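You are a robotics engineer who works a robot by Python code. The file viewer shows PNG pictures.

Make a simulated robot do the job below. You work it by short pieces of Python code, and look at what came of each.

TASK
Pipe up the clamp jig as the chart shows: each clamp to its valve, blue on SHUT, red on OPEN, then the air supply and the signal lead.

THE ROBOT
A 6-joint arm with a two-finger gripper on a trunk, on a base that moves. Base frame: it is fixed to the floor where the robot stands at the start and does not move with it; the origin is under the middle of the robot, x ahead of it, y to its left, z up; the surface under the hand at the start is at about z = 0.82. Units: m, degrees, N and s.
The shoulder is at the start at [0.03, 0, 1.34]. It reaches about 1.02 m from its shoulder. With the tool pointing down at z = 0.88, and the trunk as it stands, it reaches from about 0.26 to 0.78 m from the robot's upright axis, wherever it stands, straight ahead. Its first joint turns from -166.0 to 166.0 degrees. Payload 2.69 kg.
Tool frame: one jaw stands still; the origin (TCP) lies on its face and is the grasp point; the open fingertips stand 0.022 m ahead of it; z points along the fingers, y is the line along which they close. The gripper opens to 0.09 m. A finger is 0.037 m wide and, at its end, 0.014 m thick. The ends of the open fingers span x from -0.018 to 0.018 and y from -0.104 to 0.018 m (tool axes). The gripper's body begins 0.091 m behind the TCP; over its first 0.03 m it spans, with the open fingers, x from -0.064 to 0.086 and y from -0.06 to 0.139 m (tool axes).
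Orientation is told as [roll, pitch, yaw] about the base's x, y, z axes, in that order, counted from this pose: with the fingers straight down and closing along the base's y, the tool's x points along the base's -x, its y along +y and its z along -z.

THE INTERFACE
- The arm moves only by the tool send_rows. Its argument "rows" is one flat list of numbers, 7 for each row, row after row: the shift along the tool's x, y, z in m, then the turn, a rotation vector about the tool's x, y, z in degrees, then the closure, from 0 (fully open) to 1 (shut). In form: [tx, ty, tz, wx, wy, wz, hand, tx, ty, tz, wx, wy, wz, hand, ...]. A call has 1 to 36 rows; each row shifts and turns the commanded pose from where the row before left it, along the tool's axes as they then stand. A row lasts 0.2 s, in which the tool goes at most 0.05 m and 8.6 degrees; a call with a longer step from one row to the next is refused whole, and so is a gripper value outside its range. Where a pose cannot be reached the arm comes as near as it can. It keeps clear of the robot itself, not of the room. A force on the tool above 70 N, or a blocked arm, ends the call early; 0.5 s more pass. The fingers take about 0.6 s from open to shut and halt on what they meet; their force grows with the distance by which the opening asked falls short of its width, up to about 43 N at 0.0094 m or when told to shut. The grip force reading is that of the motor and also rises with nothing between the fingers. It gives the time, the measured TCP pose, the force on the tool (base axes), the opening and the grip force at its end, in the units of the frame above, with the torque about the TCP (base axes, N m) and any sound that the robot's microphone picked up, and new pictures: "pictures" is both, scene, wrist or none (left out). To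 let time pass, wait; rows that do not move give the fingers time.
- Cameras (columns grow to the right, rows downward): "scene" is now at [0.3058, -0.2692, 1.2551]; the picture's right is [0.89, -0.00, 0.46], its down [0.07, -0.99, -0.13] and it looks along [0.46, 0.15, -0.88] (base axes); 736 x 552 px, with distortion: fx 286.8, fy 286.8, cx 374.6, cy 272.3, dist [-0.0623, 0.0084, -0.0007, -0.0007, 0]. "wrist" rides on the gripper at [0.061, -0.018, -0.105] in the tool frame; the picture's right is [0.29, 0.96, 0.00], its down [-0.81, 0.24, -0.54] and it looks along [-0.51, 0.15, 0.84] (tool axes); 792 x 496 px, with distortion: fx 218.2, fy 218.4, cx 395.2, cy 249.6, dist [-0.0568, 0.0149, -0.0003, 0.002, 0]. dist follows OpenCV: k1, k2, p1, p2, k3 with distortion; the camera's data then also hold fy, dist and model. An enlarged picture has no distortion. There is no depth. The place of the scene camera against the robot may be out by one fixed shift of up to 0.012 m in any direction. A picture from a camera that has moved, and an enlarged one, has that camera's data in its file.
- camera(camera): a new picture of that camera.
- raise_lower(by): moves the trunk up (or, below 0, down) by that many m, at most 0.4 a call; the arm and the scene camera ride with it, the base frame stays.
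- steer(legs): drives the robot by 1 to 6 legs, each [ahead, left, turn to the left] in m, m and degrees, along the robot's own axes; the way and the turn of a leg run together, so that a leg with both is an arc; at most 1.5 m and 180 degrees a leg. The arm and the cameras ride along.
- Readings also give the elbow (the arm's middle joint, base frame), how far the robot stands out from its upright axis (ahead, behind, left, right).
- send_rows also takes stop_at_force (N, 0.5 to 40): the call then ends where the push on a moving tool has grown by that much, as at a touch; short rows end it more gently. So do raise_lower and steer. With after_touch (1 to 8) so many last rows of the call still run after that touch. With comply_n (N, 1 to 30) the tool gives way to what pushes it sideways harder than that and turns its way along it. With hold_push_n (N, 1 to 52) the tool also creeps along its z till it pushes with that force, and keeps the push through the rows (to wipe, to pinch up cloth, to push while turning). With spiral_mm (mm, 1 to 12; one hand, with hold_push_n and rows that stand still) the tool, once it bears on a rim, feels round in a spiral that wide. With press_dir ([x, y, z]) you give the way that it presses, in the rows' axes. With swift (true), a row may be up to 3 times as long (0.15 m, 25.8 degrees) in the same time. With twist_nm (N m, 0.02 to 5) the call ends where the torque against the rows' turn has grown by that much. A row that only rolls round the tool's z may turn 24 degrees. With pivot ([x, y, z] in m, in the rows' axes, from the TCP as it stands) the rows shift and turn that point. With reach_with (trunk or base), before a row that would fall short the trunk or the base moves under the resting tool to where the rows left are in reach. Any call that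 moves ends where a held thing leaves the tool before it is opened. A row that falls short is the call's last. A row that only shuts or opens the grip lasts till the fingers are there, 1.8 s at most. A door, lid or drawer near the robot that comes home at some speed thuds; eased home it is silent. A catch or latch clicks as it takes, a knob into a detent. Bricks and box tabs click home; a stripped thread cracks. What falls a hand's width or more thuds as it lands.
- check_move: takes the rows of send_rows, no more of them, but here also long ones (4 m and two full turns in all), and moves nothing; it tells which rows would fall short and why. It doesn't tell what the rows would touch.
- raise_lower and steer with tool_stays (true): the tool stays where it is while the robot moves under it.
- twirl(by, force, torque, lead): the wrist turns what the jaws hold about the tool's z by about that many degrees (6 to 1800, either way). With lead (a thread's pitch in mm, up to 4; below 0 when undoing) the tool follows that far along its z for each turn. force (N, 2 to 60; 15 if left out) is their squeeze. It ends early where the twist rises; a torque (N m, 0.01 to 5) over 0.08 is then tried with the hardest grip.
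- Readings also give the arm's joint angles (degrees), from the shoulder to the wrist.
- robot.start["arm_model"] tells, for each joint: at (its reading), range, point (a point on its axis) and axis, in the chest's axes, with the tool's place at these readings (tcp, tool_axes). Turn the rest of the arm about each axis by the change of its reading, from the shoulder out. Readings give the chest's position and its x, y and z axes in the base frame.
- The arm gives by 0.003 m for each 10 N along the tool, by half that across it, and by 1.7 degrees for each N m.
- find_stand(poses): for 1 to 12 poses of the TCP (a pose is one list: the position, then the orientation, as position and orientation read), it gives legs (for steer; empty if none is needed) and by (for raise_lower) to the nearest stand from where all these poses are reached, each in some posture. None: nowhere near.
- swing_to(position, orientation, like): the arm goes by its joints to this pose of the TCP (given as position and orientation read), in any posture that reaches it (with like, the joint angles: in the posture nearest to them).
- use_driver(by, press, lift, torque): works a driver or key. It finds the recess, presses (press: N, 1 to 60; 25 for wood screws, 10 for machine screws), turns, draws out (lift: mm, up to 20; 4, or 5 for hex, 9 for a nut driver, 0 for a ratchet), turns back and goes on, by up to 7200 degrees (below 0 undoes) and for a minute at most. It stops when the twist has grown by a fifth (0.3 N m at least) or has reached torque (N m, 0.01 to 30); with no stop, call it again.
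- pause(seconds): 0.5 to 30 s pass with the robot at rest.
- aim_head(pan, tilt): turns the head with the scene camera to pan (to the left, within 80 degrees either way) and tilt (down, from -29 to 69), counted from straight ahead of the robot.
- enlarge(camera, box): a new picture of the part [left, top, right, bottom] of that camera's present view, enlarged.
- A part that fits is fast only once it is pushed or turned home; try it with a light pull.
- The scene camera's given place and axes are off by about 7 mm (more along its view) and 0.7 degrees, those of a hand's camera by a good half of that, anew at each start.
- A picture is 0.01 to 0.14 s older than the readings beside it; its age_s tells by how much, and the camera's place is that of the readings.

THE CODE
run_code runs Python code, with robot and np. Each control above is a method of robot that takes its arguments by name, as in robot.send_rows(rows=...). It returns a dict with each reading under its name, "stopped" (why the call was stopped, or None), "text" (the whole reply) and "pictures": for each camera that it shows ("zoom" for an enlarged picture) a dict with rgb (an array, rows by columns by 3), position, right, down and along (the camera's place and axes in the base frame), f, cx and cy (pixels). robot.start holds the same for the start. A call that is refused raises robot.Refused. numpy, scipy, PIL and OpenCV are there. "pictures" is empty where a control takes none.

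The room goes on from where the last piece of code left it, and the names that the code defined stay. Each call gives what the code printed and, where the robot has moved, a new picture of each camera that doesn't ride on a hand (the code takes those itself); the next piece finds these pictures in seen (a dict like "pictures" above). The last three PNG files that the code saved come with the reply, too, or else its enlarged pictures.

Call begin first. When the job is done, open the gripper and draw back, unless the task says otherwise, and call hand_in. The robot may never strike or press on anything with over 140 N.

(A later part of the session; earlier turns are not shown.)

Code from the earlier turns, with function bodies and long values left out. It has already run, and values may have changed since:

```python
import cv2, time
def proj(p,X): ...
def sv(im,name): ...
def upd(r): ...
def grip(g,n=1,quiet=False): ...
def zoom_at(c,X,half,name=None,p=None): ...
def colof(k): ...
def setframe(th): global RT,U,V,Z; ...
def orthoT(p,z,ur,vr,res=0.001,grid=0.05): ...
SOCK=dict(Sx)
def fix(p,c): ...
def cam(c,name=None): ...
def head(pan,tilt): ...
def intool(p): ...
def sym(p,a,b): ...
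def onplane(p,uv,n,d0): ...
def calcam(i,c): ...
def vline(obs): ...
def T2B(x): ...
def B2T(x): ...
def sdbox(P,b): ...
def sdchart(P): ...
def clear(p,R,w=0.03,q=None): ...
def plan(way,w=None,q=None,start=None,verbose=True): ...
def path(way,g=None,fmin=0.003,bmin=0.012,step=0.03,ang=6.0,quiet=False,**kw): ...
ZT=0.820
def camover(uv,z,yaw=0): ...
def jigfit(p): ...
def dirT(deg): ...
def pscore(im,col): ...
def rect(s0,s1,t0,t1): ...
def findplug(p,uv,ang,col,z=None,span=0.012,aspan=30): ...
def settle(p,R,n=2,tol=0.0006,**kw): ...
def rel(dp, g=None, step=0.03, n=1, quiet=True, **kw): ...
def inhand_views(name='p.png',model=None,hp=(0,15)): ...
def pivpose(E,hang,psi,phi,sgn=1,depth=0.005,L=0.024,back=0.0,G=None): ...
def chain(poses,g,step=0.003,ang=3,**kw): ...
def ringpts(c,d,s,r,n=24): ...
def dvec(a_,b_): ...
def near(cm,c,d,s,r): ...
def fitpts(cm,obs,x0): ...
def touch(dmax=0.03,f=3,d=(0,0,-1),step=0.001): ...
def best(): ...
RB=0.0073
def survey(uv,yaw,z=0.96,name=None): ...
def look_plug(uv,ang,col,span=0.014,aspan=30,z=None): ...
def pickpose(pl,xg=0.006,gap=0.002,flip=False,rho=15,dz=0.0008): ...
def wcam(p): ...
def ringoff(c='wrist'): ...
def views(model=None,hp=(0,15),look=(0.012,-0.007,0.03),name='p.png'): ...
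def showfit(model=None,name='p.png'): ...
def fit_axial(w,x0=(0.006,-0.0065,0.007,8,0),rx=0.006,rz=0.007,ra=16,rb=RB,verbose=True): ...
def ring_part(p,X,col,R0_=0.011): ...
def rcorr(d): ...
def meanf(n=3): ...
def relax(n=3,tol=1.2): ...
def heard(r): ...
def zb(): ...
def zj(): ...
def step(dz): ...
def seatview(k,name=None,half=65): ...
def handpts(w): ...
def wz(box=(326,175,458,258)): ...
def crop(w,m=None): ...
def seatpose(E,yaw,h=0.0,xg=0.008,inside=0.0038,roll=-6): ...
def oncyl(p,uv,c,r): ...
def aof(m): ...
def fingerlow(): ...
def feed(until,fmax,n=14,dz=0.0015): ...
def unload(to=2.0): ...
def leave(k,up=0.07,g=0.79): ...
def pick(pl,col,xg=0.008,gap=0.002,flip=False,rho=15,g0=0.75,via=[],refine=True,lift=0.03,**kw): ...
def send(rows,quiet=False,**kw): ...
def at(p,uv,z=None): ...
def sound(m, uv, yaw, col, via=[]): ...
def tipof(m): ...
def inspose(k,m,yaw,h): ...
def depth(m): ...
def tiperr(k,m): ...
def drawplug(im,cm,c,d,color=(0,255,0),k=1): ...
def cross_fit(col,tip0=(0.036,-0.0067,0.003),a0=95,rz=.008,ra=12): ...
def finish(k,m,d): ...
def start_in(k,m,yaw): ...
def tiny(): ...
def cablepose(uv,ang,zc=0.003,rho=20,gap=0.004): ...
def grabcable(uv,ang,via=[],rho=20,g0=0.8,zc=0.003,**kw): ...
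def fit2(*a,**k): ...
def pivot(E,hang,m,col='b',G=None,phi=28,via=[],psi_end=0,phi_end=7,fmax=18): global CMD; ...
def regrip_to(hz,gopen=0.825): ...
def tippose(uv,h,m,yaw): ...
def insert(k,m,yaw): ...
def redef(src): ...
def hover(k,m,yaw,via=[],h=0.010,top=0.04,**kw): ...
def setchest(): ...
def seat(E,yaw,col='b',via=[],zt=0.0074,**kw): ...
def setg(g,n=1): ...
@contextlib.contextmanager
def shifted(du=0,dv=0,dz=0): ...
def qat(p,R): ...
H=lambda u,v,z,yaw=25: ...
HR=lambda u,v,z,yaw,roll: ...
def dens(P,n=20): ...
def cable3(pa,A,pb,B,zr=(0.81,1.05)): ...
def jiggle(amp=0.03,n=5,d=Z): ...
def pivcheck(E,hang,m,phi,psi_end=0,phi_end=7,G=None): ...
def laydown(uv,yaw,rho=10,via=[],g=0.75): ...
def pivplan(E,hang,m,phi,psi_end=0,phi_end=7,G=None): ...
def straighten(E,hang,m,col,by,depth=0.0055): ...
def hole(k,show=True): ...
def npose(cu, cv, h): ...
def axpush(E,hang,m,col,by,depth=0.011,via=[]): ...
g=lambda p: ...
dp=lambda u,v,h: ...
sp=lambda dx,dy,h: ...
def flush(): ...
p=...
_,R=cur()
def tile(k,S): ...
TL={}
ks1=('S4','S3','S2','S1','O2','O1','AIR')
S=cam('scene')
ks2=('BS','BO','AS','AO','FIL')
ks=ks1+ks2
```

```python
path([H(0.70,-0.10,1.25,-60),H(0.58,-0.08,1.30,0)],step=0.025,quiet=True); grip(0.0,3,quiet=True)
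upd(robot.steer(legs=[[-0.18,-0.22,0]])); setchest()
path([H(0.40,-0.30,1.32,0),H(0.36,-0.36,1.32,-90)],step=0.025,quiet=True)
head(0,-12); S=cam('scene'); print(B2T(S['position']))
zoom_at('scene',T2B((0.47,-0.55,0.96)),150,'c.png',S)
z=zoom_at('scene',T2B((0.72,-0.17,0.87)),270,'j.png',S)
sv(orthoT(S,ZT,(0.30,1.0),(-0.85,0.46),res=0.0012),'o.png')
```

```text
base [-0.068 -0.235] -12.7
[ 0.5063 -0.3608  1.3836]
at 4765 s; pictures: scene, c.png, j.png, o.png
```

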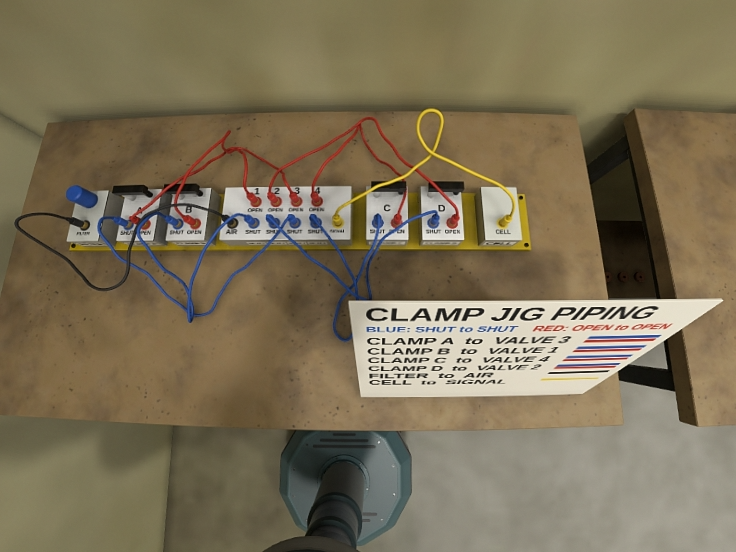

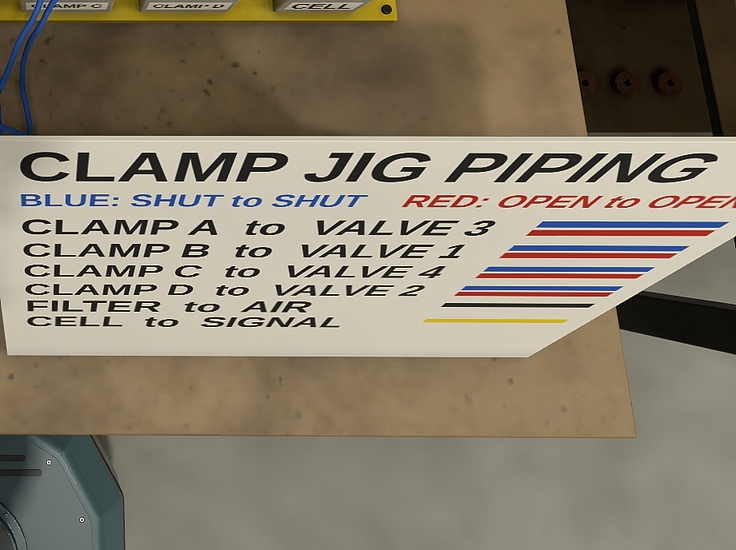

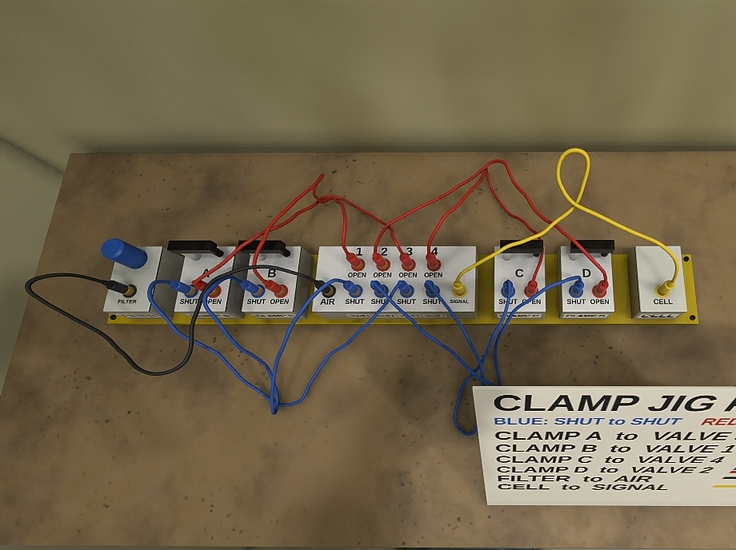

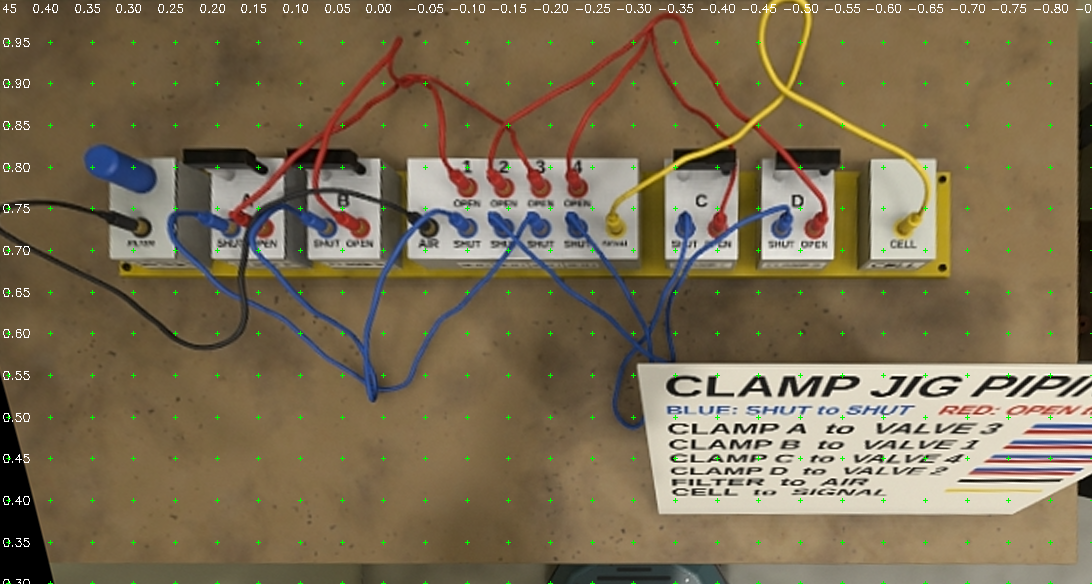

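Request:
hand_in()

```text
Handed in.
```

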